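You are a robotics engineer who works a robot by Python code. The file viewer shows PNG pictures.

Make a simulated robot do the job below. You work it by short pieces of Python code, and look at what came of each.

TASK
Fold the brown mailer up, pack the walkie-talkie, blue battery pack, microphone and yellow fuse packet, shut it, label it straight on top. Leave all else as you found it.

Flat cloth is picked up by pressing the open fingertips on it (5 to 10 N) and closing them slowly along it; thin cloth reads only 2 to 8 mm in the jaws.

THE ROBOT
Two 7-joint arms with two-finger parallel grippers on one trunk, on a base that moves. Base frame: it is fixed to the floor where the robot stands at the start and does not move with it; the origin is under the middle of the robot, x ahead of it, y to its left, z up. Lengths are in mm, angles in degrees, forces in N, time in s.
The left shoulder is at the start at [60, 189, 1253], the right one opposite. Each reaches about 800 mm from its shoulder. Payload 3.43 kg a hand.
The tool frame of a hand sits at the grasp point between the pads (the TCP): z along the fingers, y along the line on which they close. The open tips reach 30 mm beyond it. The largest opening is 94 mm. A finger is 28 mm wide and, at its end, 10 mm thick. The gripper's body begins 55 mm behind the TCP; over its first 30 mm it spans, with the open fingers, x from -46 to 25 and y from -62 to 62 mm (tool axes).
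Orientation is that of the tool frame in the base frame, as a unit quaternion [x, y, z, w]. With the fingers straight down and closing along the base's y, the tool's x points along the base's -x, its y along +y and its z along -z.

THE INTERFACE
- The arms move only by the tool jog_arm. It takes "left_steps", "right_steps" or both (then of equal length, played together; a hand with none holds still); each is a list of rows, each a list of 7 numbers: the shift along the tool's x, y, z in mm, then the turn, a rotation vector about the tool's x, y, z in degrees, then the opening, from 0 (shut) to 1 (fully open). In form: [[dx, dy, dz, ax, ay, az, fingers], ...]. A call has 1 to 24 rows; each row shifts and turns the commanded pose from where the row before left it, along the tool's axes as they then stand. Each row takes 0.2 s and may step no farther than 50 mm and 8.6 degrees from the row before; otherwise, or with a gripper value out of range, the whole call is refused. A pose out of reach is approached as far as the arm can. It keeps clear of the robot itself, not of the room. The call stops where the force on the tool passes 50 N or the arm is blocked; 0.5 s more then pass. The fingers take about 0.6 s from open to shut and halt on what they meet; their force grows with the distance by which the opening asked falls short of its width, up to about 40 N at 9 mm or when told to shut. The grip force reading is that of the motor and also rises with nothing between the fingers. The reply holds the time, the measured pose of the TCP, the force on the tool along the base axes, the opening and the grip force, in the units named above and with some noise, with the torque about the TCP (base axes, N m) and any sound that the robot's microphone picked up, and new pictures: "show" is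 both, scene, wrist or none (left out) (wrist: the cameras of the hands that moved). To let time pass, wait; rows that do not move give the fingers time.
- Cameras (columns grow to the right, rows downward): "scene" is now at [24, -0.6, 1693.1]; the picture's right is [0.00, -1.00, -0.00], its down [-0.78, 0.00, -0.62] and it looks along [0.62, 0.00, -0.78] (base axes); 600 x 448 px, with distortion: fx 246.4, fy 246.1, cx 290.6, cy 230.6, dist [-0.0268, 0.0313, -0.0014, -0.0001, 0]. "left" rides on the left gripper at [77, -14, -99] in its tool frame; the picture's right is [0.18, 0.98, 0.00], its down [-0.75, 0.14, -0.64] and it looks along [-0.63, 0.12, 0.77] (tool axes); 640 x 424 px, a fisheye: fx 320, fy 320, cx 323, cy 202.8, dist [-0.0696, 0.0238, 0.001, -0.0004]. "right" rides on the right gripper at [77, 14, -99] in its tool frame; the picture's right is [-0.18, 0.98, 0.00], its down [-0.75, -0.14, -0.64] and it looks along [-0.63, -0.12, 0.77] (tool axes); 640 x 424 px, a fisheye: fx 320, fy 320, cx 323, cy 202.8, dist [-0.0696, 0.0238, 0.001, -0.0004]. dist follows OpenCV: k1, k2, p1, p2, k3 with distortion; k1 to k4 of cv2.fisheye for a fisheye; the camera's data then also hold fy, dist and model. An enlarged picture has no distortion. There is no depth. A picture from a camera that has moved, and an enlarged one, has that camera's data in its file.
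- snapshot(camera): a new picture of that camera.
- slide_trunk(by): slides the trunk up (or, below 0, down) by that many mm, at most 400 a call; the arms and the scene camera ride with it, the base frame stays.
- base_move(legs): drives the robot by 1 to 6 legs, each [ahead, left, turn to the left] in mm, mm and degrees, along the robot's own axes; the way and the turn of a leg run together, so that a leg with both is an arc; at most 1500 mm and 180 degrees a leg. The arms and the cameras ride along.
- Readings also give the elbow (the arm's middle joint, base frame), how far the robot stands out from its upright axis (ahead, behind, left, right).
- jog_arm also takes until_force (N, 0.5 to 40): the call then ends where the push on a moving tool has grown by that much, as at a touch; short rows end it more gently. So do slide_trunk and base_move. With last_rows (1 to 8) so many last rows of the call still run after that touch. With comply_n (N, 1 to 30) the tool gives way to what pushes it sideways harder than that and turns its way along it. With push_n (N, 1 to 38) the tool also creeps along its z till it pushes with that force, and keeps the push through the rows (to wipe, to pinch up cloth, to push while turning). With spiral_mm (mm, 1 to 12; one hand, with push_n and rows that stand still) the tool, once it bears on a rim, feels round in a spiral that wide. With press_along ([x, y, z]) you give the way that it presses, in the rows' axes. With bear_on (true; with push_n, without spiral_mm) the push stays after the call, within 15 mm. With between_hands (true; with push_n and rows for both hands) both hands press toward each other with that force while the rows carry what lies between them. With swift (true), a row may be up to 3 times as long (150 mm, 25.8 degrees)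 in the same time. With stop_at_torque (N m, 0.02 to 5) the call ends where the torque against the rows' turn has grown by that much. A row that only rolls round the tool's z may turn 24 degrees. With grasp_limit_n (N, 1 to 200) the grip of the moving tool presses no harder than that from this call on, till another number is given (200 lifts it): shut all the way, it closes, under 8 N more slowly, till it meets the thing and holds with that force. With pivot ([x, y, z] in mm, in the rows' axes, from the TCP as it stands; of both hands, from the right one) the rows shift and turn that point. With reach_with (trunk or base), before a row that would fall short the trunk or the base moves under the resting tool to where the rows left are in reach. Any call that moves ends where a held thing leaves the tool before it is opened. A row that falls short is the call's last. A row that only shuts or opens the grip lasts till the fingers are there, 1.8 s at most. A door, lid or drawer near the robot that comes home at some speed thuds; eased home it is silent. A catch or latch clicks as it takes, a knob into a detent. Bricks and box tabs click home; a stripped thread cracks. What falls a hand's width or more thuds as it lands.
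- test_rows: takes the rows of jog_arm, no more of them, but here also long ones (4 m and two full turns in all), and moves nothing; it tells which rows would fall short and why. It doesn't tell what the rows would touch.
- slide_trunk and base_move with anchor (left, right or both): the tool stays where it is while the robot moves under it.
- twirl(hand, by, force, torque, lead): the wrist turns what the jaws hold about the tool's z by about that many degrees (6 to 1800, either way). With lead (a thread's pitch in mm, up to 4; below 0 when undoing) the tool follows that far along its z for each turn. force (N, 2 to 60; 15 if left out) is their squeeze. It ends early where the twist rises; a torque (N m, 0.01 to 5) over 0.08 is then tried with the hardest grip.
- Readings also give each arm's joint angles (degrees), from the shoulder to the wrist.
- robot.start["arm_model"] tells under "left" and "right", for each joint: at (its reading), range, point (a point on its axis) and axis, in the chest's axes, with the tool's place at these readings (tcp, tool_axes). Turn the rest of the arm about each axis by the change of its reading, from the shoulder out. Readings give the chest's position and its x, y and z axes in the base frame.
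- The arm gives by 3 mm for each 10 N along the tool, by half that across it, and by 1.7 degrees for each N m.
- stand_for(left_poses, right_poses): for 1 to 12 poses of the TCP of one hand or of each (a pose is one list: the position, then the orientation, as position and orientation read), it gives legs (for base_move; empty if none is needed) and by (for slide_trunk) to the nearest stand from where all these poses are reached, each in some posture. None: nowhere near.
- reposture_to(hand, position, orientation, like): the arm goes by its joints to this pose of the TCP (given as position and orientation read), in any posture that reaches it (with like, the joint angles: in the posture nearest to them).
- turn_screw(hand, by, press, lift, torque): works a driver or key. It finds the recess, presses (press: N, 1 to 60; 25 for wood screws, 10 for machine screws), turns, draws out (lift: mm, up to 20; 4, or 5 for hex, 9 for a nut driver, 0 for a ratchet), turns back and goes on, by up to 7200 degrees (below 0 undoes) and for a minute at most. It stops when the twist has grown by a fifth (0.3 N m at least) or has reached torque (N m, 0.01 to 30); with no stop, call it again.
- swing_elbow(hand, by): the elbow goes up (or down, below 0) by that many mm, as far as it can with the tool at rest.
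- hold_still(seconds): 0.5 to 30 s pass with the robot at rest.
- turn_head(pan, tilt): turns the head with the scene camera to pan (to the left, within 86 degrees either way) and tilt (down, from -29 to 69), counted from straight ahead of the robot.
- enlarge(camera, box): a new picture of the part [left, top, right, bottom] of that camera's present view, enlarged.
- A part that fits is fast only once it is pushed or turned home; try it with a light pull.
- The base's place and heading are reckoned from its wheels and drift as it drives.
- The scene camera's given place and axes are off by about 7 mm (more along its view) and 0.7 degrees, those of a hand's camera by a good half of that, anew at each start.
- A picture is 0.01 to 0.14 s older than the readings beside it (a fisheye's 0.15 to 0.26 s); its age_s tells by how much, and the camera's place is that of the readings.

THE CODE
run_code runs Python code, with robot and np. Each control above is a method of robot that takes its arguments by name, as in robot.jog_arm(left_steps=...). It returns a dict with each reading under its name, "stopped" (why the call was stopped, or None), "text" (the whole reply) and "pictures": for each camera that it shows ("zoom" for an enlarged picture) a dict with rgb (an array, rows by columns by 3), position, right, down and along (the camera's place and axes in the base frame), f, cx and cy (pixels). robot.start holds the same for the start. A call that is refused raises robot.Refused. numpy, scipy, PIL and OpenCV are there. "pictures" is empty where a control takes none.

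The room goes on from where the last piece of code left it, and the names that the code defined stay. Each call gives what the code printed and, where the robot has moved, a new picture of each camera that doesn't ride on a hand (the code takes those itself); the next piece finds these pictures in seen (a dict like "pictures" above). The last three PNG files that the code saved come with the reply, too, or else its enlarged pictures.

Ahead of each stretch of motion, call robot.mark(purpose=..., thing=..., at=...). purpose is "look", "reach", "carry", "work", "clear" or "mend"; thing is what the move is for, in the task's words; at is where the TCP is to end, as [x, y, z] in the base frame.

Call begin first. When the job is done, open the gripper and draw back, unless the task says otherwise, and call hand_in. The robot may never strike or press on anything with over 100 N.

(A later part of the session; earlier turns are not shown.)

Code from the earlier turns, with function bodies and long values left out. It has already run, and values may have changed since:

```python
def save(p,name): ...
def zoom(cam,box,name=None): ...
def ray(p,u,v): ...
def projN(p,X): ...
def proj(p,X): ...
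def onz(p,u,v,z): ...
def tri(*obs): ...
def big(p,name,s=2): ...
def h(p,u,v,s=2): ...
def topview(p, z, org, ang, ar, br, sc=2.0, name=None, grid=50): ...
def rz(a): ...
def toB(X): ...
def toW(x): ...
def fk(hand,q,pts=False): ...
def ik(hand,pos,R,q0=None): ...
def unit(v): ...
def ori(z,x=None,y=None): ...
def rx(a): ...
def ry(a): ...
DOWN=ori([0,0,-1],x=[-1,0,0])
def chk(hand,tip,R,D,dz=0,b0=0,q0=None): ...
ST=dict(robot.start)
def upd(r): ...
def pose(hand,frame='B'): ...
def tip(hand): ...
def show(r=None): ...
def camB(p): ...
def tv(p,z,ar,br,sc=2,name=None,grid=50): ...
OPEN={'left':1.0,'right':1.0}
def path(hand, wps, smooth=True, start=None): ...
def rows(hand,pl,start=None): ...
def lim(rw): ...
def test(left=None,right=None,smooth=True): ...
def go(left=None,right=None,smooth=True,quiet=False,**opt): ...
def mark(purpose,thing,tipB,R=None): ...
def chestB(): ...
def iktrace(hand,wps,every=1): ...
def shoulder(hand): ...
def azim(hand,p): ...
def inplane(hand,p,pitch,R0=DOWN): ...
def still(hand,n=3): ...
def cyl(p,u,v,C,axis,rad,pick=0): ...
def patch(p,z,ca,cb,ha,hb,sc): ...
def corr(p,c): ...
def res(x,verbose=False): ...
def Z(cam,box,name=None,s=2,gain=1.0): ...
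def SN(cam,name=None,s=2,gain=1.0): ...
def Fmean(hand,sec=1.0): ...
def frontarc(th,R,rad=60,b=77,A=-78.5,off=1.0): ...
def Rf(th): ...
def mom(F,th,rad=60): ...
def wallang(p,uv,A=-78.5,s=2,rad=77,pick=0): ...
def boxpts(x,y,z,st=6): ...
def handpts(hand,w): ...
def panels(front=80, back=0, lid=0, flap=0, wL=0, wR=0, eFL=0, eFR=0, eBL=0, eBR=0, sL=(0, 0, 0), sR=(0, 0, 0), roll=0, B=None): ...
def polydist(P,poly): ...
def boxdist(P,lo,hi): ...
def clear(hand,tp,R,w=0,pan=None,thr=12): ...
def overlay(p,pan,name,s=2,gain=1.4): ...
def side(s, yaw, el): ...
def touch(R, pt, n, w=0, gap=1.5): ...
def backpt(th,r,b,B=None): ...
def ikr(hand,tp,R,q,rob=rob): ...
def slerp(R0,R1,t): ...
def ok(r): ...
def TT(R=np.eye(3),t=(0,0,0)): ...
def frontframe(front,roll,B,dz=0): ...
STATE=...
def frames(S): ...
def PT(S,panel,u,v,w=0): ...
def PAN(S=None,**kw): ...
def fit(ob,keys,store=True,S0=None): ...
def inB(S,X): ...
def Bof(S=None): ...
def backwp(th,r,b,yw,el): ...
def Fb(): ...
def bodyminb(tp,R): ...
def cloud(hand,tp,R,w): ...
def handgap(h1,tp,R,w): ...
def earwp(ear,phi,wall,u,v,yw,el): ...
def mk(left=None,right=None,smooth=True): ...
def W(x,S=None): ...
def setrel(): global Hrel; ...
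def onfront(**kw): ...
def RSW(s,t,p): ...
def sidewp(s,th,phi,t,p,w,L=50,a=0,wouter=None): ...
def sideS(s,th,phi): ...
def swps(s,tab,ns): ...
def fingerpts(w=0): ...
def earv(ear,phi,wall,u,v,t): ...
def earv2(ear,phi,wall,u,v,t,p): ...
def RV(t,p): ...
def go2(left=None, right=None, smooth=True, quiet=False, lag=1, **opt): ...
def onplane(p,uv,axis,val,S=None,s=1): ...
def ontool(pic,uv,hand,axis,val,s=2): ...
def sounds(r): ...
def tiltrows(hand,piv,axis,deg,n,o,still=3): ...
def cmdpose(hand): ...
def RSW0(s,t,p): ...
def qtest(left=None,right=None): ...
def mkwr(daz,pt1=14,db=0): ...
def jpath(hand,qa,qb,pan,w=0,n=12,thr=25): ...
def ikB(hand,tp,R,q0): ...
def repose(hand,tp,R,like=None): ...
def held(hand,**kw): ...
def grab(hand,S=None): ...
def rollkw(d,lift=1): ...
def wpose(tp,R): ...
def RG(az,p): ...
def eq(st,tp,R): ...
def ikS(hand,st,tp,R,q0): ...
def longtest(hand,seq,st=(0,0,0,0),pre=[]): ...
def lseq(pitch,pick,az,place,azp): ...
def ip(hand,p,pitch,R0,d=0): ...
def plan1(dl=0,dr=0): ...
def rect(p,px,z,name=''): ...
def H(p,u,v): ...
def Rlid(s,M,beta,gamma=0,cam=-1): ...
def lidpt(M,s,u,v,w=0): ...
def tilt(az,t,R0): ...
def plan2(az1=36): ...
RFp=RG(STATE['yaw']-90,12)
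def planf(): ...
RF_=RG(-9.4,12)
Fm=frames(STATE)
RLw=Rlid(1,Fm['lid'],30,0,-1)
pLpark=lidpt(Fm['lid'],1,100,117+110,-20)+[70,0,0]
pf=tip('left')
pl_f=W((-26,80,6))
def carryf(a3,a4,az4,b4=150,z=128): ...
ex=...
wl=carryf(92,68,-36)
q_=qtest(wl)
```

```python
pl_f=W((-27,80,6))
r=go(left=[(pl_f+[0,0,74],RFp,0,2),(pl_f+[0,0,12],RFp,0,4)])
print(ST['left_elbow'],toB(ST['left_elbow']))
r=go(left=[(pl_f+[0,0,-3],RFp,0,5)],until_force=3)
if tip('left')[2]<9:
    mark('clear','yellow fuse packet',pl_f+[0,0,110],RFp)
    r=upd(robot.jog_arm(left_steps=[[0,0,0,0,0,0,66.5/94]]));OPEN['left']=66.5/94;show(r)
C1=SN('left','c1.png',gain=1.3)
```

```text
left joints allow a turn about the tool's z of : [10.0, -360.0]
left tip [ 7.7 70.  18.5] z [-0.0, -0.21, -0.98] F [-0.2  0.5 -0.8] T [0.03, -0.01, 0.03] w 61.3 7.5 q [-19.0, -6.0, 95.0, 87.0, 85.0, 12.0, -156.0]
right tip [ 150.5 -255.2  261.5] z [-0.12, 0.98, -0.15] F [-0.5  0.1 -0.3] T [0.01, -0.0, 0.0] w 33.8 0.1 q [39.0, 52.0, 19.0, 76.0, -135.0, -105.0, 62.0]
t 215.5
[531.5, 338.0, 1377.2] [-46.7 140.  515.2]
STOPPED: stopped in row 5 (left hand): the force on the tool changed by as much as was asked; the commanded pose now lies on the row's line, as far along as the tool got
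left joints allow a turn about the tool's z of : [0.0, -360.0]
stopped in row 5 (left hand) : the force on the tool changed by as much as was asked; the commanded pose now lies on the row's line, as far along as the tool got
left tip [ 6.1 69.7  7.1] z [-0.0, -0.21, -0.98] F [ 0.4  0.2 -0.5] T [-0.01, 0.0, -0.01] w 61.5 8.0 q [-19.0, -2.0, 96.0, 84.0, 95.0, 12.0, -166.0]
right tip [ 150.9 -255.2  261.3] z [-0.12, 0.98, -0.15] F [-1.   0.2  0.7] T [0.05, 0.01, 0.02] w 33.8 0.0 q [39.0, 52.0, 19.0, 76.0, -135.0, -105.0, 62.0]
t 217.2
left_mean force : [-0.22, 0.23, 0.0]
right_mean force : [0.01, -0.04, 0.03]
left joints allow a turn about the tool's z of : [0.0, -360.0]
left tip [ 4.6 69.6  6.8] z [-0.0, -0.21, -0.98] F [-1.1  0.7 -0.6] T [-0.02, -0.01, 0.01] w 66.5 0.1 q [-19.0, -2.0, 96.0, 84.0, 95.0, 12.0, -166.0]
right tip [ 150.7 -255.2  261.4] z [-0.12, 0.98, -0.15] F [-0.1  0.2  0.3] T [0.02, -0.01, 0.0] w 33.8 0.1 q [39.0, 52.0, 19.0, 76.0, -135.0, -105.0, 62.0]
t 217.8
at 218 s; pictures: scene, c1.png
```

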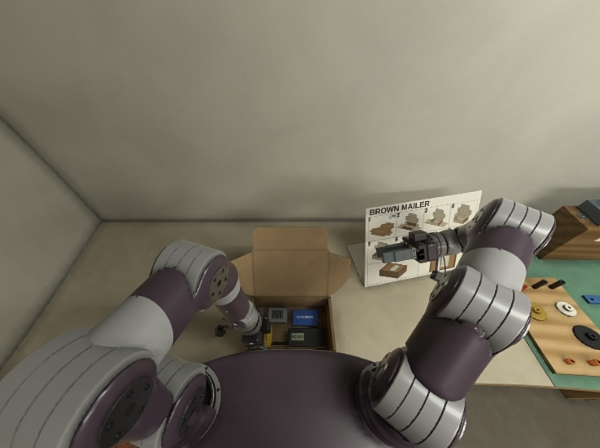

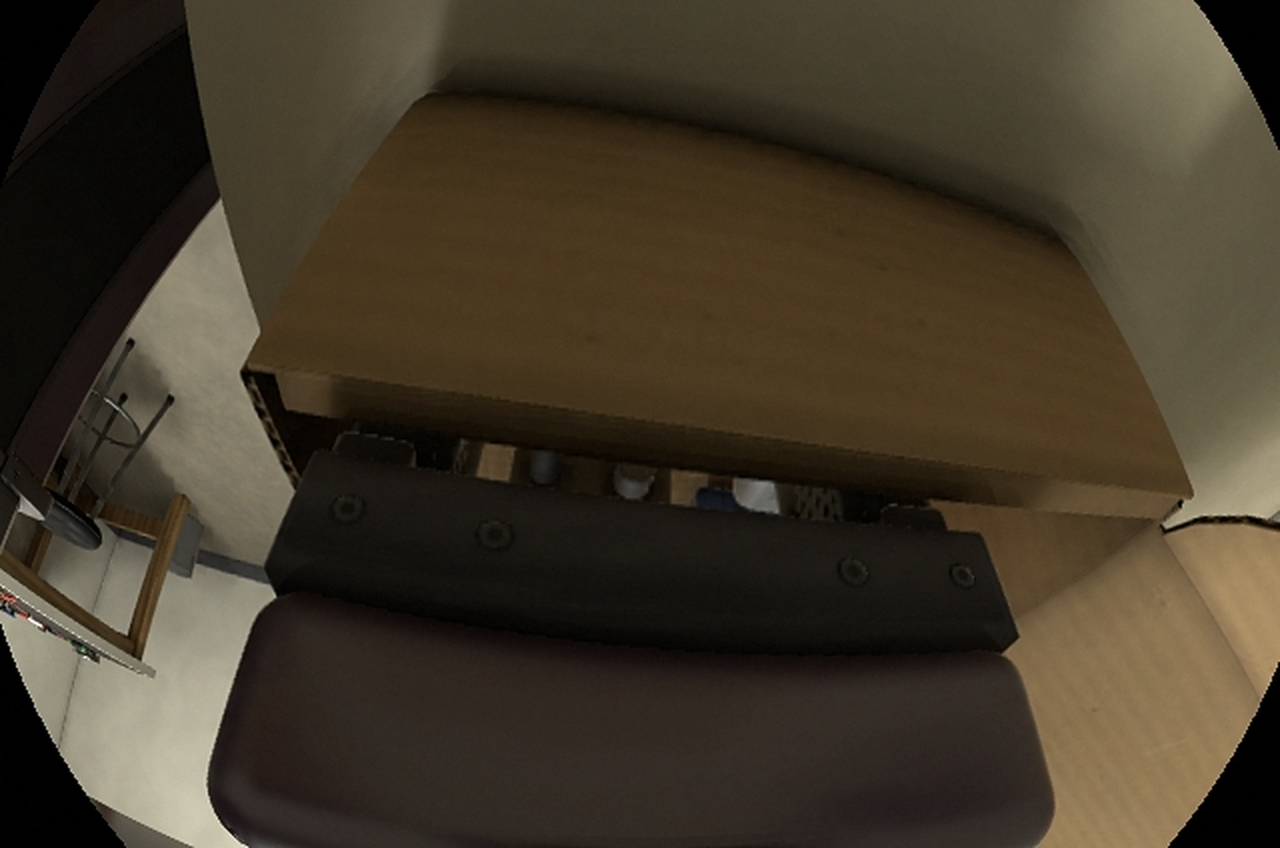

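```python
def FR(th,**kw): return frames(dict(STATE,lid=180-STATE['back']-th if False else (180-th)-STATE['back'],**kw))
def PANt(th,**kw): return PAN(lid=(180-th)-STATE['back'],**kw)
TH0=180-STATE['back']-STATE['lid'];print('theta',TH0)
TIPC=np.array([[sx*13.5,sy*8,0] for sx in(1,-1) for sy in(1,-1)])
def wingwp(s,th,phi,u,vc,beta=28,gap=1.0):
    n='L' if s>0 else 'R';F=FR(th,**{'w'+n:phi});M=F['w'+n];R=Rlid(s,F['lid'],beta)
    pt=lidpt(M,s,u,vc);nn=M[:3,2];cs=TIPC@R.T;k=cs@nn
    wt=np.exp((k-k.max())/1.5);cc=(cs*wt[:,None]).sum(0)/wt.sum();cc=cc+nn*(k.max()-cc@nn)
    return pt-gap*nn-cc,R
def flapwp(s,th,phi,r=45,v=90,beta=15):
    M=FR(th,flap=phi)['flap'];return lidpt(M,s,r,v),Rlid(s,M,beta)
def pushflap(s,th,phi,r,v,R,gap=1.0):
    M=FR(th,flap=phi)['flap'];pt=lidpt(M,s,r,v);nn=M[:3,2];cs=TIPC@R.T;k=cs@nn
    wt=np.exp((k-k.max())/1.5);cc=(cs*wt[:,None]).sum(0)/wt.sum();cc=cc+nn*(k.max()-cc@nn)
    return pt-gap*nn-cc,R
def seqwing(s):
    F=FR(TH0);R=Rlid(s,F['lid'],28)
    return [(lidpt(F['lid'],s,90,117+100,-24),R),(lidpt(F['lid'],s,88,117+48,-22),R)]+[wingwp(s,TH0,p,u,v) for p,u,v in [(25,100,45),(50,108,42),(75,116,40),(100,122,38)]]+[wingwp(s,t,100,122,38) for t in (100,75,50)]
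Rf=Rlid(-1,FR(45)['lid'],28)
seqR=seqwing(-1)+[(W((-110,-150,175)),Rf),pushflap(-1,46,58,45,85,Rf),pushflap(-1,38,90,42,85,Rf),pushflap(-1,30,110,38,85,Rf),pushflap(-1,20,108,36,85,Rf)]
seqF=[(flapwp(-1,TH0,0,v=150)),flapwp(-1,TH0,0),flapwp(-1,TH0,55),flapwp(-1,TH0,110)]
for back in (60,90,120):
    st=(-back,0,0,0)
    print(back,'wing',longtest('right',seqR,st)[:200]);print(back,'flap',longtest('right',seqF+seqwing(-1)+[wingwp(-1,22,100,122,38)],st)[:200])
q=np.array(ST['right_joint angles'])
for tp,R in seqR:
    q,e=ikS('right',(-90,0,0,0),tp,R,q);print(np.round(inB(STATE,tp)),np.round(R[:,2],2),np.round(q),round(e))
```

```text
theta 126.0885941251932
60 wing right hand would fall short: row 10, 11, 12, 13, 14 (row 10: the arm would meet the robot's body; short by 17.0 mm and 1.0 degrees; another posture of the arm reaches the last pose; with reach_with th
60 flap every row is in reach
90 wing right hand would fall short: row 1 (row 1: joint 6 at its end (1 is at the shoulder); short by 3.0 mm and 0.0 degrees; another posture of the arm reaches the last pose; with reach_with the robot looks
90 flap every row is in reach
120 wing right hand would fall short: row 1, 2 (row 1: joint 6 at its end (1 is at the shoulder); short by 36.0 mm and 3.0 degrees; another posture of the arm reaches the last pose; with reach_with the robot l
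120 flap right hand would fall short: row 1, 2, 5, 6 (row 1: the arm is stretched; short by 22.0 mm and 0.0 degrees; another posture of the arm reaches the last pose; with reach_with the robot looks for a plac
[ 154. -218.  135.] [-0.3  0.9 -0.4] [  25.  104.  -12.   24. -131. -113.   86.] 5
[ 151. -166.  135.] [-0.3  0.9 -0.4] [  20.   91.   -5.   43. -131. -102.   79.] 0
[ 126. -166.  155.] [-0.3  0.9 -0.4] [  21.   79.   -0.   58. -133.  -97.   73.] 0
[ 120. -152.  169.] [-0.3  0.9 -0.4] [  20.   74.    2.   63. -132.  -95.   71.] 0
[ 118. -136.  180.] [-0.3  0.9 -0.4] [  19.   71.    2.   67. -131.  -93.   71.] 0
[ 112. -120.  192.] [-0.3  0.9 -0.4] [  17.   67.    4.   72. -129.  -91.   70.] 0
[  58. -120.  194.] [-0.1  0.9 -0.5] [  21.   47.   15.   96. -123.  -74.   32.] 0
[  11. -119.  173.] [ 0.1  0.9 -0.5] [  27.   38.   29.  107. -111.  -65.  -11.] 0
[ -22. -119.  134.] [ 0.3  0.9 -0.3] [  34.   41.   44.  105. -101.  -67.  -53.] 0
[-110. -150.  174.] [ 0.3  0.9 -0.3] [  57.   32.   47.  117. -120.  -62.  -63.] 0
[-76. -80. 199.] [ 0.3  0.9 -0.3] [ 35.  24.  49. 123. -97. -68. -66.] 0
[-83. -80. 150.] [ 0.3  0.9 -0.3] [ 36.  34.  54. 114. -96. -67. -73.] 0
[-78. -80. 124.] [ 0.3  0.9 -0.3] [ 35.  40.  55. 109. -95. -67. -74.] 0
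[-85. -79. 100.] [ 0.3  0.9 -0.3] [ 36.  45.  57. 104. -95. -66. -76.] 0
at 218 s; pictures: scene
```

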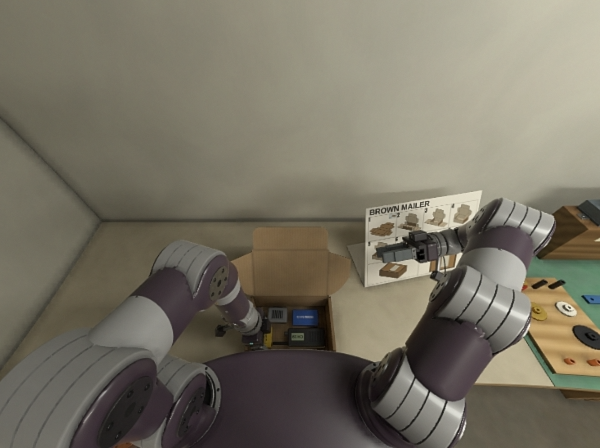

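```python
p0=tip('left');R0_=pose('left')[1]
wl=[(p0+[0,1,40],R0_,None,2),(p0+[2,4,85],R0_,None,2),(p0+[20,30,135],rz(14)@R0_,0.55,3)]
print(qtest(wl))
for p,R,o in path('left',wl): print(np.round(p+30*R[:,2]),clear('left',p+30*R[:,2],R,o*94,PAN(),thr=8))
c_,C_=chestB();qa,e=ikB('left',wl[-1][0],wl[-1][1],[-18,-19,79,108,63,12,-125]);print(qa)
tpF,RF=flapwp(1,TH0,0,v=175);qF,e=ikS('left',(-90,0,0,0),tpF,RF,[17,80,0,60,-110,-98,-75]);print(np.round(tpF),np.round(qF),e)
panS=PAN(a=STATE['a']+90)
jpath('left',qa,qF,panS,w=40,thr=30)
```

```text
(True, {'left_steps': (7, (23.0, 4.7))}, 'every row is in reach')
[ 5. 70. 26.] {'finger/front': 3}
[ 5. 71. 47.] {'finger/front': 4}
[ 5. 72. 70.] {}
[ 7. 74. 92.] {}
[ 10.  78. 110.] {}
[ 16.  88. 127.] {}
[ 25. 100. 142.] {}
[ -10.4  -13.    60.2  119.5   53.1   14.  -117.8]
[237. 161. 246.] [  20.   95.  -12.   28. -114. -112.   98.] 0.03988810811543312
0.0 [ 25. 100. 142.] [ 0.1 -0.2 -1. ] {} 345
0.08 [124. 133. 150.] [ 0.3 -0.1 -1. ] {} 347
0.17 [227. 159. 174.] [ 0.5  0.  -0.9] {'tip/wL': 13, 'finger/wL': 30} 357
0.25 [325. 174. 211.] [ 0.7  0.  -0.7] {'tip/wL': 14, 'finger/wL': 7} 368
0.33 [408. 178. 258.] [ 0.9 -0.  -0.5] {} 387
0.42 [469. 170. 307.] [ 0.9 -0.1 -0.3] {} 411
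0.5 [505. 154. 349.] [ 0.9 -0.3 -0.1] {} 434
0.58 [515. 134. 376.] [ 0.9 -0.5  0.1] {} 451
0.67 [503. 116. 383.] [ 0.7 -0.7  0.2] {} 454
0.75 [473. 105. 369.] [ 0.5 -0.8  0.1] {} 446
0.83 [430. 108. 337.] [ 0.3 -1.   0.1] {} 421
0.92 [381. 127. 293.] [ 0.1 -1.  -0.1] {} 415
1.0 [327. 161. 246.] [-0.2 -1.  -0.2] {} 431
at 218 s; pictures: scene
```

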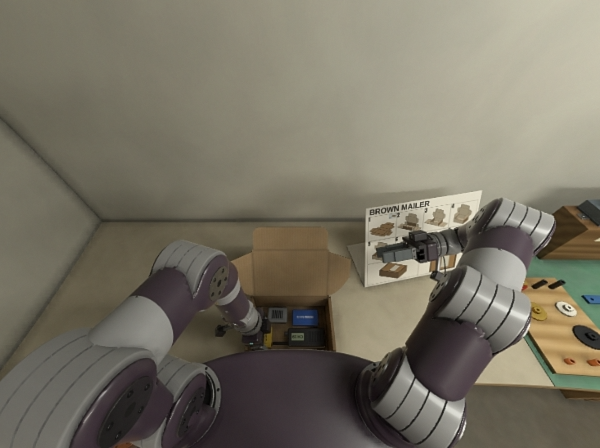

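```python
mark('clear','yellow fuse packet',wl[-1][0],wl[-1][1])
r=go(left=wl)
mark('reach','tuck flap of the lid',tpF,RF)
r=upd(robot.base_move(legs=[[-90,0,0]]));show(r);c0=np.array([*toB(np.r_[ST['robot x, y, heading'][:2],0])[:2],0]);print(c0)
C3=Z('scene',[230,180,370,340],'c3.png',gain=1.4);overlay(C3,PAN(),'c4.png');C1=SN('right');overlay(C1,PAN(),'c1.png')
```

```text
left joints allow a turn about the tool's z of : [60.0, -40.0]
left tip [ 24.6  99.3 141. ] z [0.05, -0.2, -0.98] F [0.2 0.4 0.5] T [-0.01, 0.03, -0.01] w 51.3 0.1 q [-10.0, -3.0, 49.0, 127.0, 79.0, 11.0, -145.0]
right tip [ 150.7 -255.3  261.3] z [-0.12, 0.98, -0.15] F [ 0.7 -0.3 -1. ] T [0.02, -0.01, -0.01] w 33.8 0.0 q [39.0, 52.0, 19.0, 76.0, -135.0, -105.0, 62.0]
t 219.7
left tip [-64.1  99.9 141.4] z [0.05, -0.2, -0.98] F [ 0.3 -0.6  0.4] T [0.01, 0.02, -0.02] w 51.3 0.0 q [-10.0, -3.0, 48.0, 127.0, 79.0, 11.0, -144.0]
right tip [  62.1 -257.3  261.1] z [-0.12, 0.98, -0.15] F [-0.2  0.1 -0.6] T [-0.01, 0.0, 0.05] w 33.8 0.2 q [39.0, 52.0, 19.0, 76.0, -135.0, -105.0, 62.0]
t 221.4
[-325.9   -3.1    0. ]
at 221 s; pictures: scene, c3.png, c4.png, c1.png
```

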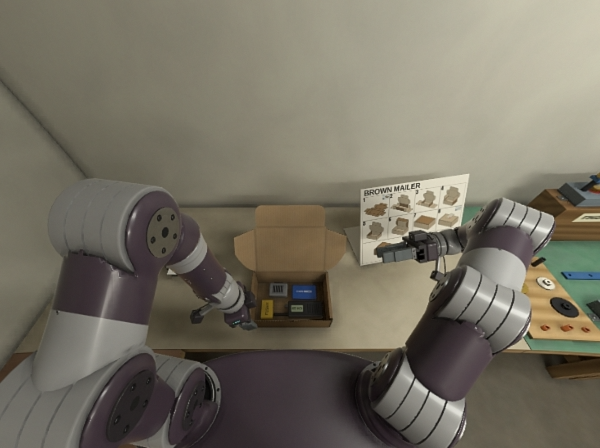

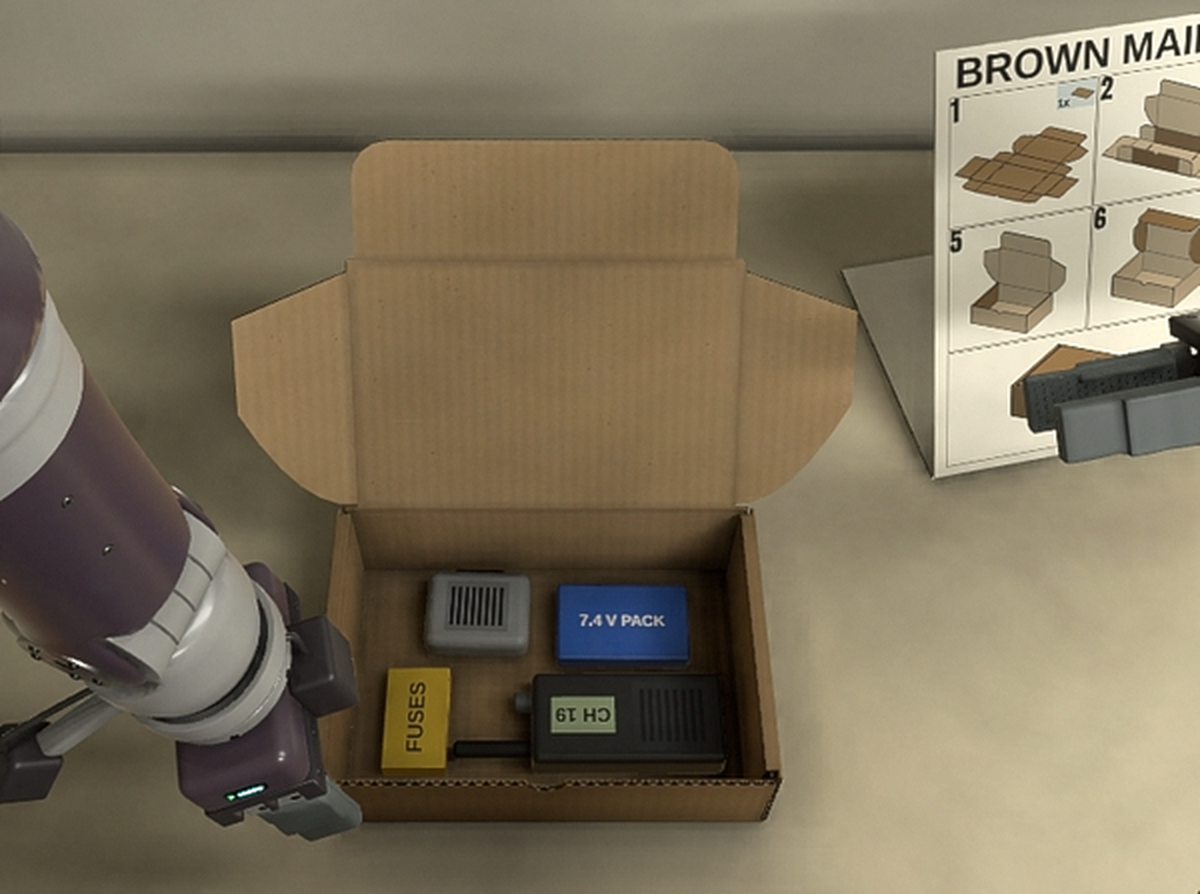

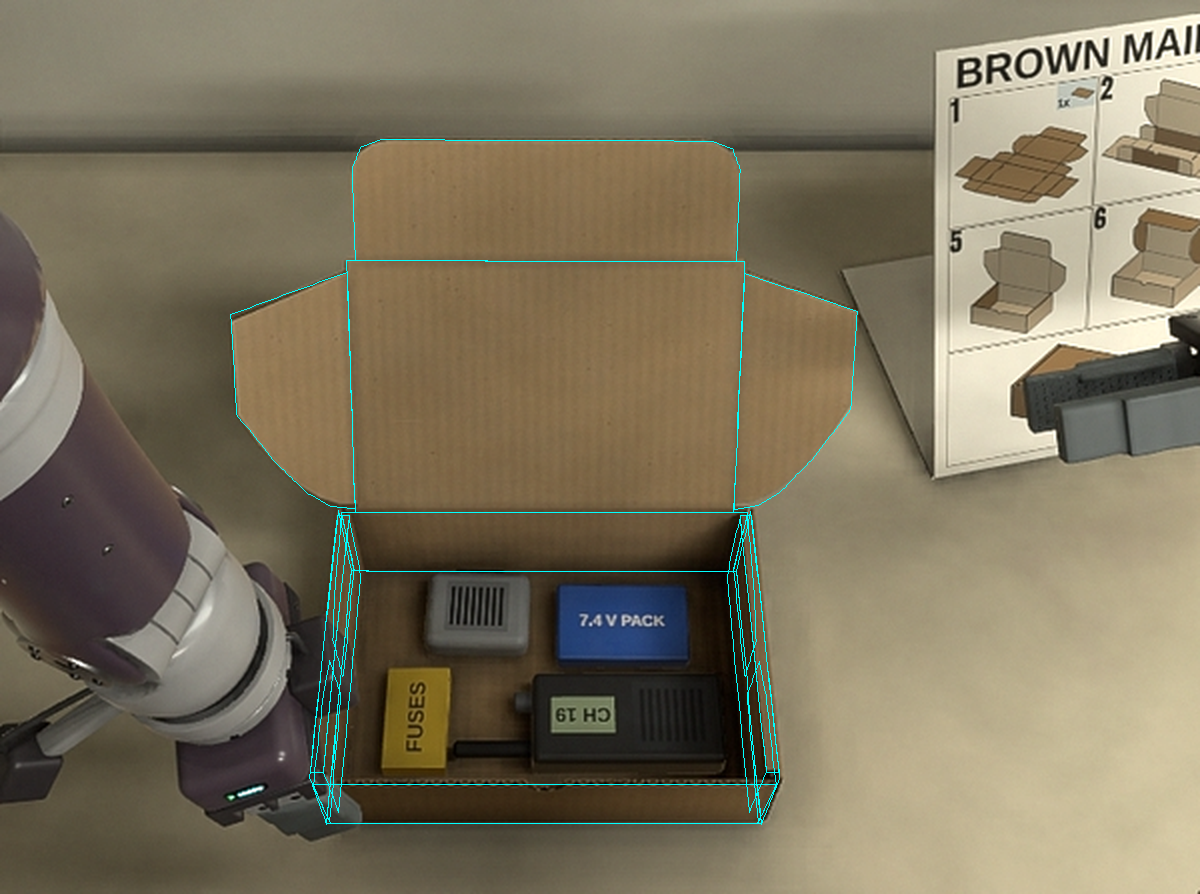

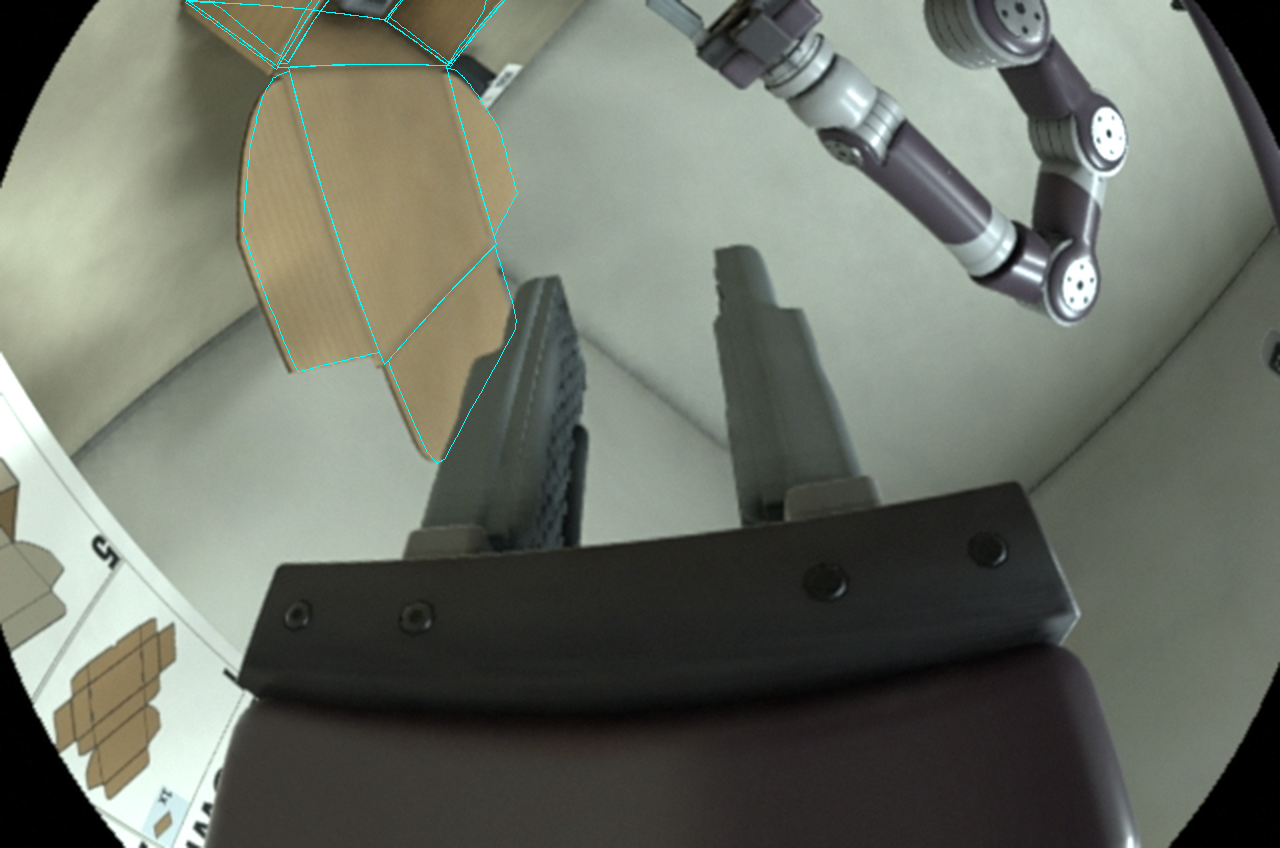

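```python
STATE.update(a=33.5,b=-10.3,lid=-36.5);TH0=180-STATE['back']-STATE['lid']
tpF,RF=flapwp(1,TH0,0,v=150)
qa=np.array(ST['left_joint angles']);p0=tip('left');R0_=pose('left')[1]
def planL(az,t1,t2,yaw1=-55,yaw2=-35):
    pa_=np.array([-35,150,165.]);pb_=np.array([20,190,195.]);Ra=tilt(az,t1,rz(yaw1)@DOWN);Rb=tilt(az-12,t2,rz(yaw2)@DOWN)
    return [(pa_,Ra,0.5,4),(pb_,Rb,0.45,4),(np.array([130,205,240.]),slerp(Rb,RF,0.55),0.42,8),(tpF,RF,38/94,8)]
res=[]
for az in (-20,-5,10,25,40):
    for t1,t2 in ((8,34),(18,42)):
        w=planL(az,t1,t2);t=qtest(w);print(az,t1,t2,t[0],t[1],t[2][:90])
```

```text
-20 8 34 False {'left_steps': (24, (20.0, 8.3))} left hand would fall short: row 14, 15, 16, 17, 18, 19, 20, 21, 22, 23, 24 (row 14: joint 
-20 18 42 False {'left_steps': (24, (20.1, 8.1))} left hand would fall short: row 14, 15, 16, 17, 18, 19, 20, 21, 22, 23, 24 (row 14: joint 
-5 8 34 False {'left_steps': (24, (20.1, 8.3))} left hand would fall short: row 8, 15, 16, 17, 18, 19, 20, 21, 22, 23, 24 (row 8: joint 2,
-5 18 42 False {'left_steps': (24, (20.2, 8.1))} left hand would fall short: row 4, 5, 6, 8, 16, 17, 18, 19, 20, 21, 22, 23, 24 (row 4: joi
10 8 34 True {'left_steps': (24, (20.1, 8.3))} every row is in reach
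10 18 42 False {'left_steps': (24, (20.3, 8.1))} left hand would fall short: row 3 (row 3: joint 2, 7 at its end (1 is at the shoulder); sh
25 8 34 True {'left_steps': (24, (20.1, 8.3))} every row is in reach
25 18 42 True {'left_steps': (24, (20.3, 8.1))} every row is in reach
40 8 34 True {'left_steps': (24, (20.1, 8.3))} every row is in reach
40 18 42 True {'left_steps': (24, (20.2, 8.1))} every row is in reach
at 221 s; pictures: scene
```

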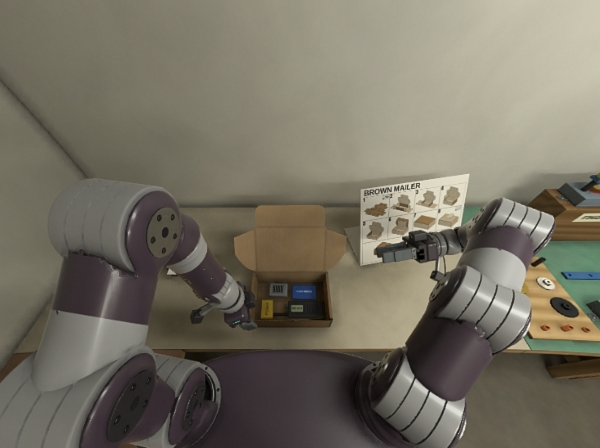

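```python
wl=planL(28,12,36);TH1=106
F1=FR(TH1);RR1=Rlid(-1,F1['lid'],28)
wr=[(lidpt(F1['lid'],-1,92,117+102,-20),RR1,0,12)]
q_=qtest(wl,wr);print(q_)
for p,R,o in path('left',wl)[1::2]: print(np.round(p+30*R[:,2]),clear('left',p+30*R[:,2],R,o*94,PAN(),thr=30))
for p,R,o in path('right',wr)[3::4]: print(np.round(p+30*R[:,2]),clear('right',p+30*R[:,2],R,o*94,PAN(),thr=40))
for th,ph in ((TH0,0),(115,20),(TH1,55),(TH1,85),(TH1,110)):
    tp,R=flapwp(1,th,ph);print(th,ph,np.round(tp),{k:v for k,v in clear('left',tp,R,8,PANt(th,flap=ph),thr=25).items() if 'flap' not in k})
```

```text
(True, {'left_steps': (24, (20.2, 8.0)), 'right_steps': (24, (11.4, 2.3))}, 'every row is in reach')
[-52. 126. 152.] {}
[-35. 150. 165.] {}
[-10. 174. 180.] {}
[ 20. 190. 195.] {}
[ 48. 196. 209.] {}
[ 75. 201. 223.] {}
[103. 204. 234.] {}
[130. 205. 240.] {}
[157. 199. 242.] {}
[185. 184. 243.] {}
[212. 162. 244.] {}
[239. 136. 244.] {}
[  94. -249.  227.] {}
[ 126. -240.  194.] {}
[ 158. -232.  160.] {'tip/wR': 27}
126.5885941251932 0 [239.  76. 244.] {}
115 20 [188.  76. 269.] {}
106 55 [132.  77. 268.] {}
106 85 [118.  77. 250.] {}
106 110 [116.  77. 230.] {'tip/lid': 23, 'body/wL': 8}
at 221 s; pictures: scene
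```

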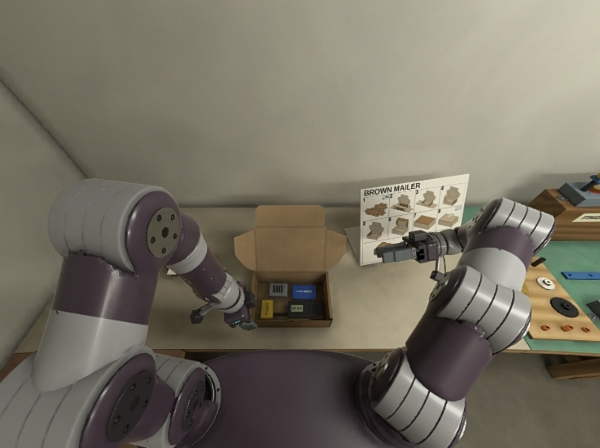

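```python
mark('reach','tuck flap of the lid',*flapwp(1,TH0,0))
r=go(left=wl,right=wr)
C1=SN('left');overlay(C1,PAN(),'c1.png');C2=SN('right');overlay(C2,PAN(),'c2.png')
```

```text
left joints allow a turn about the tool's z of : [260.0, -80.0]
right joints allow a turn about the tool's z of : [120.0, -230.0]
left tip [240.7 137.9 243.9] z [-0.17, -0.96, -0.21] F [-0.1  0.5  0.5] T [0.02, 0.03, 0.03] w 39.4 0.3 q [18.0, 90.0, -14.0, 42.0, -115.0, -108.0, 93.0]
right tip [ 157.9 -230.3  160.2] z [-0.12, 0.89, -0.45] F [ 0.  -0.6  0.5] T [-0.02, -0.0, 0.0] w 0.1 31.3 q [28.0, 68.0, 11.0, 59.0, -134.0, -91.0, 51.0]
t 226.7
at 227 s; pictures: scene, c1.png, c2.png
```

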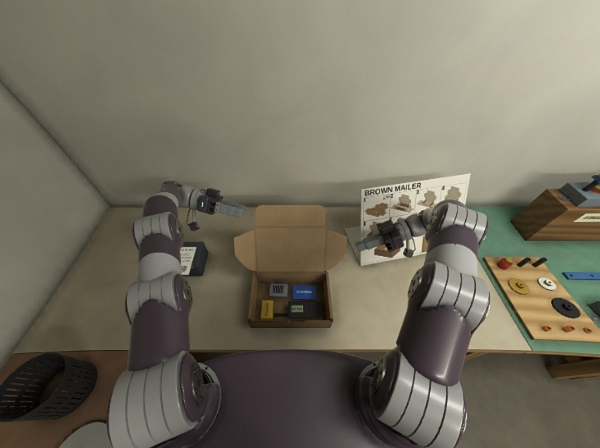

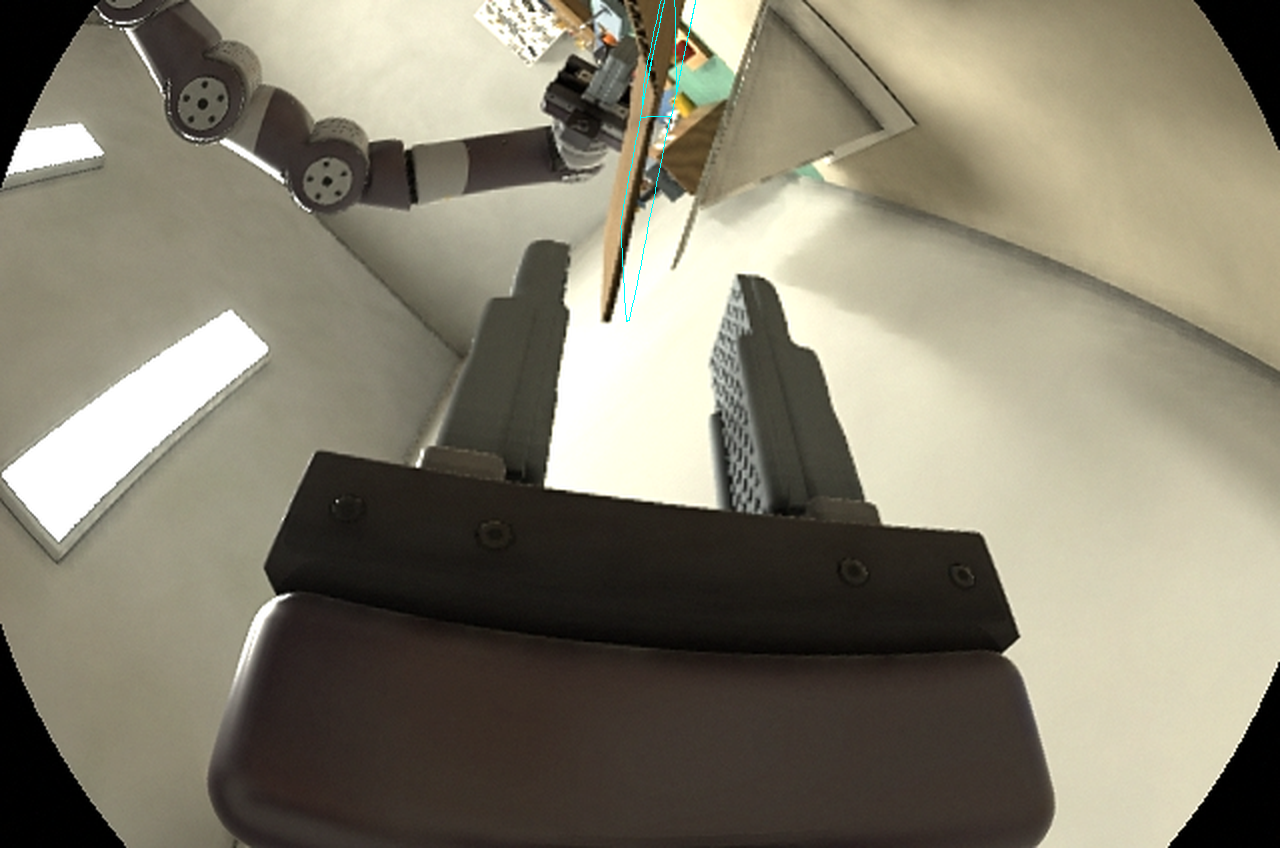

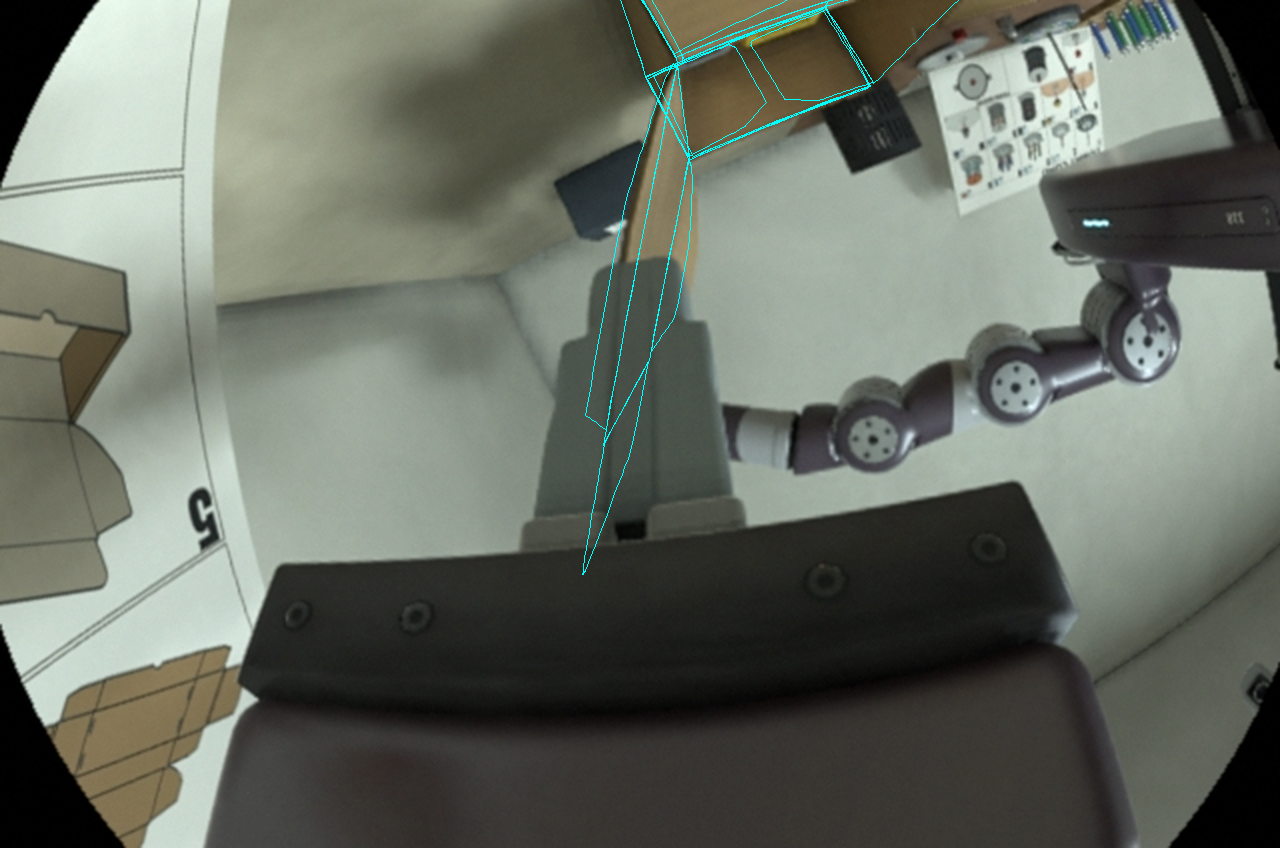

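```python
TH0=125.3;STATE['lid']=180-TH0-STATE['back']
tp,R=flapwp(1,TH0,0,v=96)
r=go(left=[(tp,R,30/94,4),(None,None,30/94,1),(None,None,0,1),(None,None,0,3)],grasp_limit_n=200)
C1=Z('left',[220,0,420,200]);overlay(C1,PAN(),'c1.png');C3=Z('scene',[225,190,300,265]);overlay(C3,PAN(),'c3.png')
```

```text
left_mean force : [0.17, -0.3, 0.2]
right_mean force : [0.04, 0.11, -0.12]
left joints allow a turn about the tool's z of : [250.0, -80.0]
left tip [234.2  81.4 248. ] z [-0.16, -0.96, -0.22] F [2.2 0.5 1.8] T [0.0, -0.02, -0.09] w 1.9 39.8 q [13.0, 80.0, -11.0, 58.0, -114.0, -99.0, 84.0]
right tip [ 158.1 -230.5  159.8] z [-0.12, 0.89, -0.44] F [-0.4 -0.4 -0.2] T [-0.01, 0.0, -0.01] w 0.1 30.9 q [28.0, 68.0, 11.0, 59.0, -134.0, -91.0, 51.0]
t 229.9
at 230 s; pictures: scene, c1.png, c3.png
```

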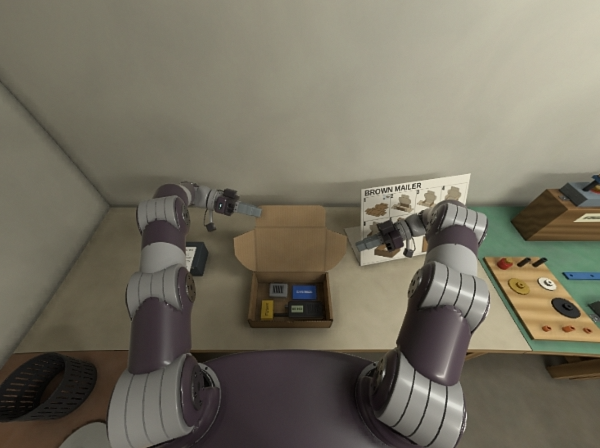

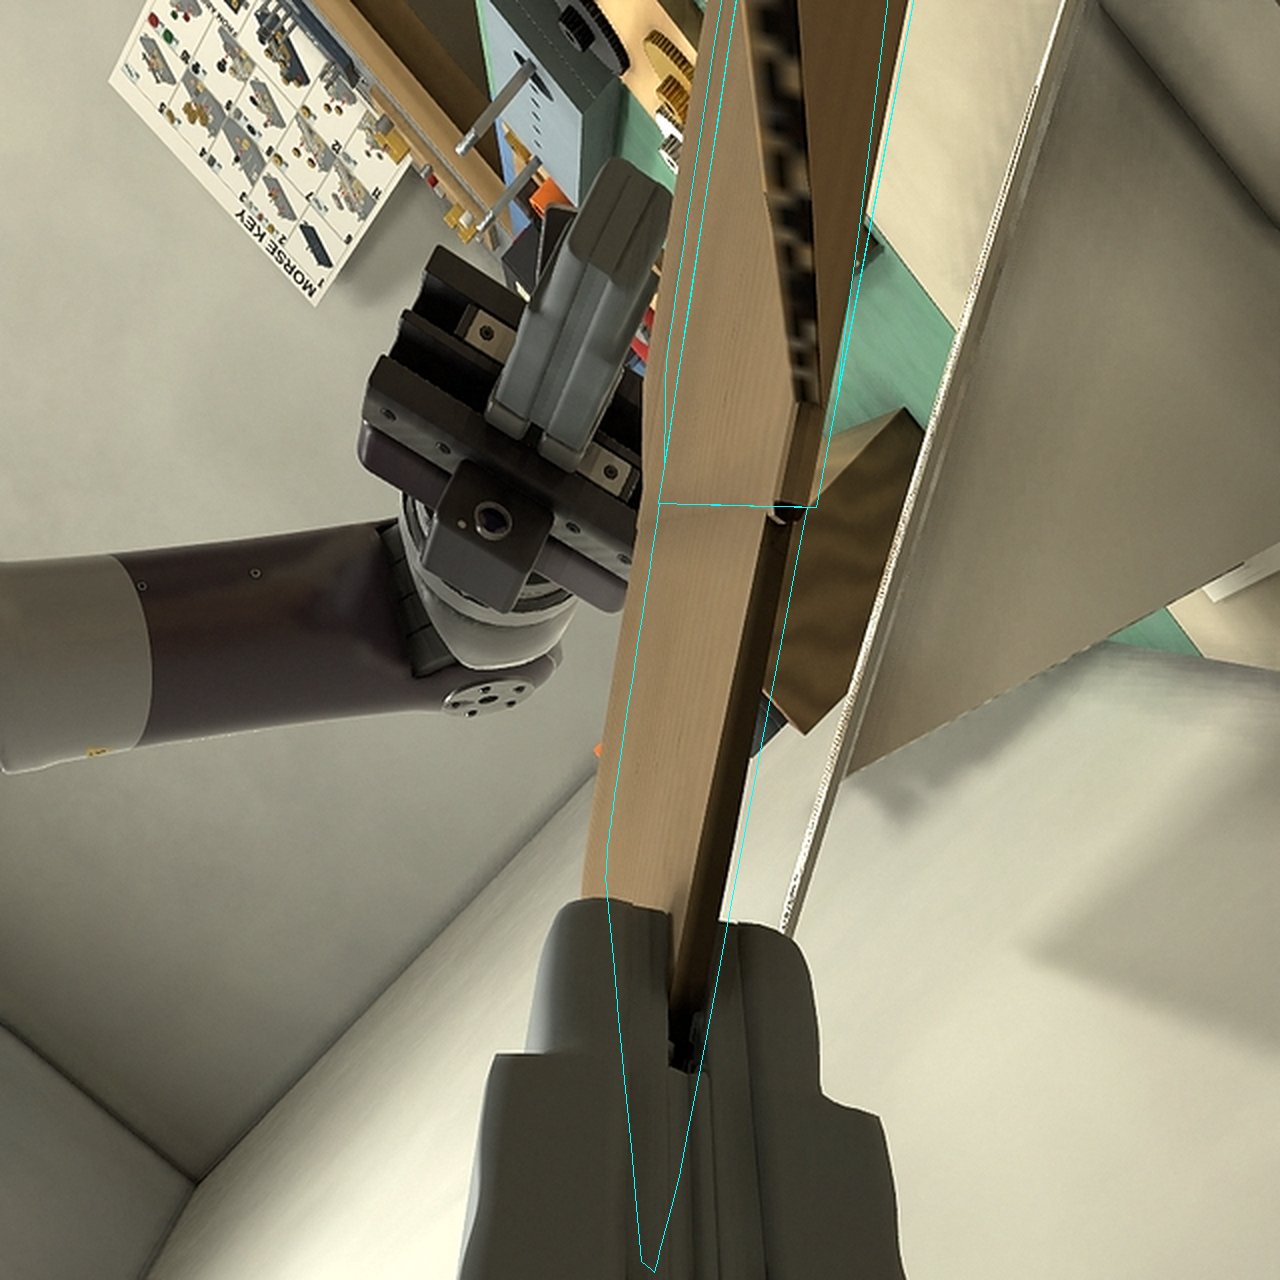

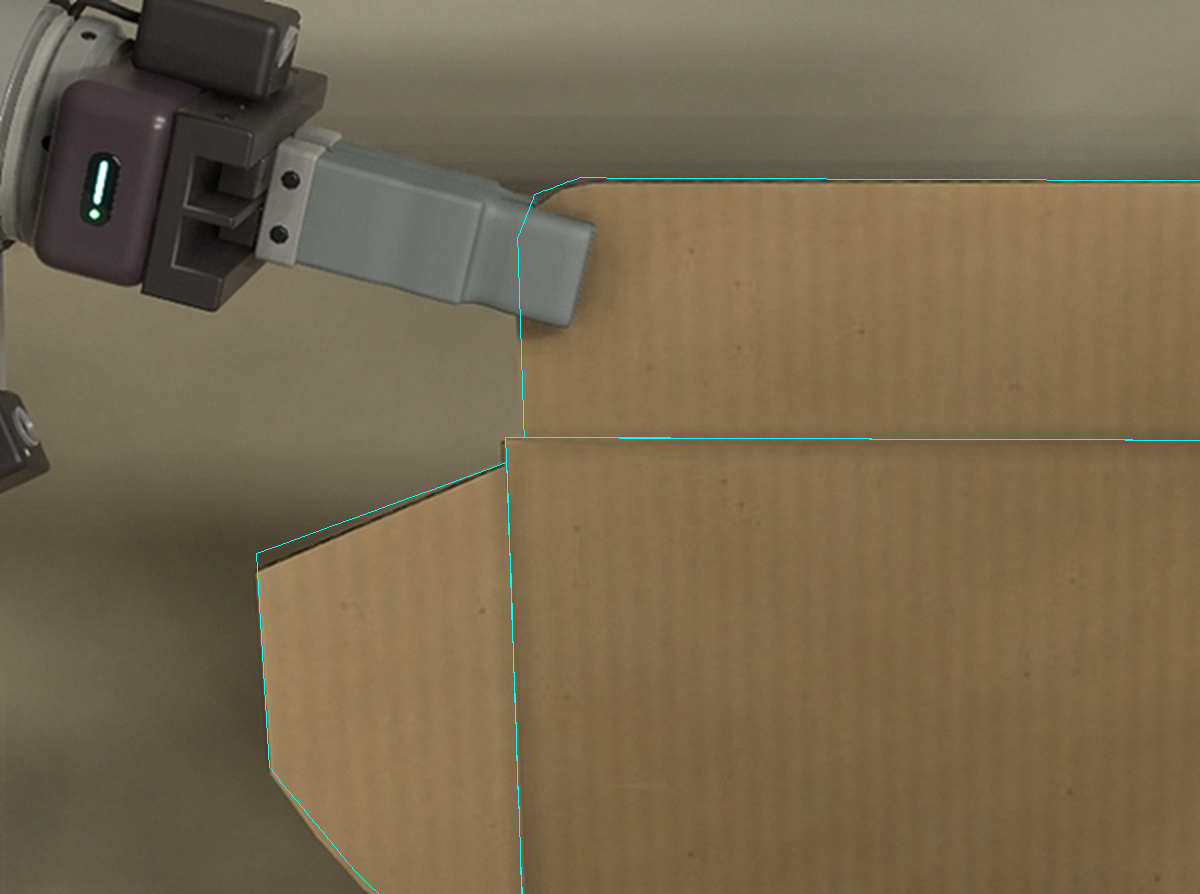

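```python
from scipy.optimize import brentq
tl=tip('left');Rl=pose('left')[1]
th=brentq(lambda t:(np.linalg.inv(FR(t)['flap'])@np.r_[tl,1])[2],115,135);print(th)
HF=np.linalg.inv(FR(th)['flap'])@TT(Rl,tl);print(np.round(HF,2));TH0=th;STATE['lid']=180-TH0-STATE['back'];STATE['wL']=13
def onflap(th,phi):
    M=FR(th,flap=phi)['flap']@HF;return M[:3,3],M[:3,:3]
steps=[(TH0-3,4),(118,11),(112,21),(108,33),(TH1,47),(TH1,63),(TH1,79),(TH1,95),(TH1,110)]
wl=[(*onflap(*s_),0,2) for s_ in steps]
wr=[(None,None,0,9),(lidpt(F1['lid'],-1,92,117+90,-22),RR1,0,2),(lidpt(F1['lid'],-1,90,117+48,-21),RR1,0,5)]
q_=qtest(wl,wr);print(q_)
print(clear('right',wr[-1][0],RR1,0,PANt(TH1),thr=20),clear('left',*onflap(TH1,110),2,PANt(TH1,flap=110),thr=20))
if q_[0]:
    mark('work','fold the tuck flap of the lid',*onflap(TH1,110))
    r=go(left=wl,right=wr,smooth=False)
    STATE['lid']=180-TH1-STATE['back'];STATE['flap']=110
    C3=Z('scene',[220,190,370,340]);overlay(C3,PAN(),'c3.png');C2=SN('right');overlay(C2,PAN(),'c2.png')
```

```text
124.94349503197799
[[-1.   0.  -0.3 45.6]
 [ 0.3  0.  -1.  95.4]
 [-0.  -1.  -0.   0. ]
 [ 0.   0.   0.   1. ]]
(True, {'left_steps': (18, (15.9, 8.0)), 'right_steps': (18, (10.1, 0.0))}, 'every row is in reach')
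{'tip/wR': 9, 'finger/wR': 2} {'tip/flap': -1, 'finger/flap': 3, 'body/wL': 3}
left joints allow a turn about the tool's z of : [80.0, -260.0]
right joints allow a turn about the tool's z of : [120.0, -230.0]
left tip [114.5  84.4 232.1] z [0.25, -0.97, 0.01] F [-0.9  1.5  0.1] T [-0.04, 0.17, -0.26] w 1.9 40.5 q [21.0, 56.0, 16.0, 103.0, -97.0, -91.0, -89.0]
right tip [ 157.7 -177.6  159. ] z [-0.13, 0.89, -0.45] F [ 0.2 -0.2  0. ] T [-0.01, 0.03, -0.01] w 0.1 31.1 q [23.0, 62.0, 18.0, 63.0, -130.0, -85.0, 50.0]
t 234.5
at 235 s; pictures: scene, c3.png, c2.png
```

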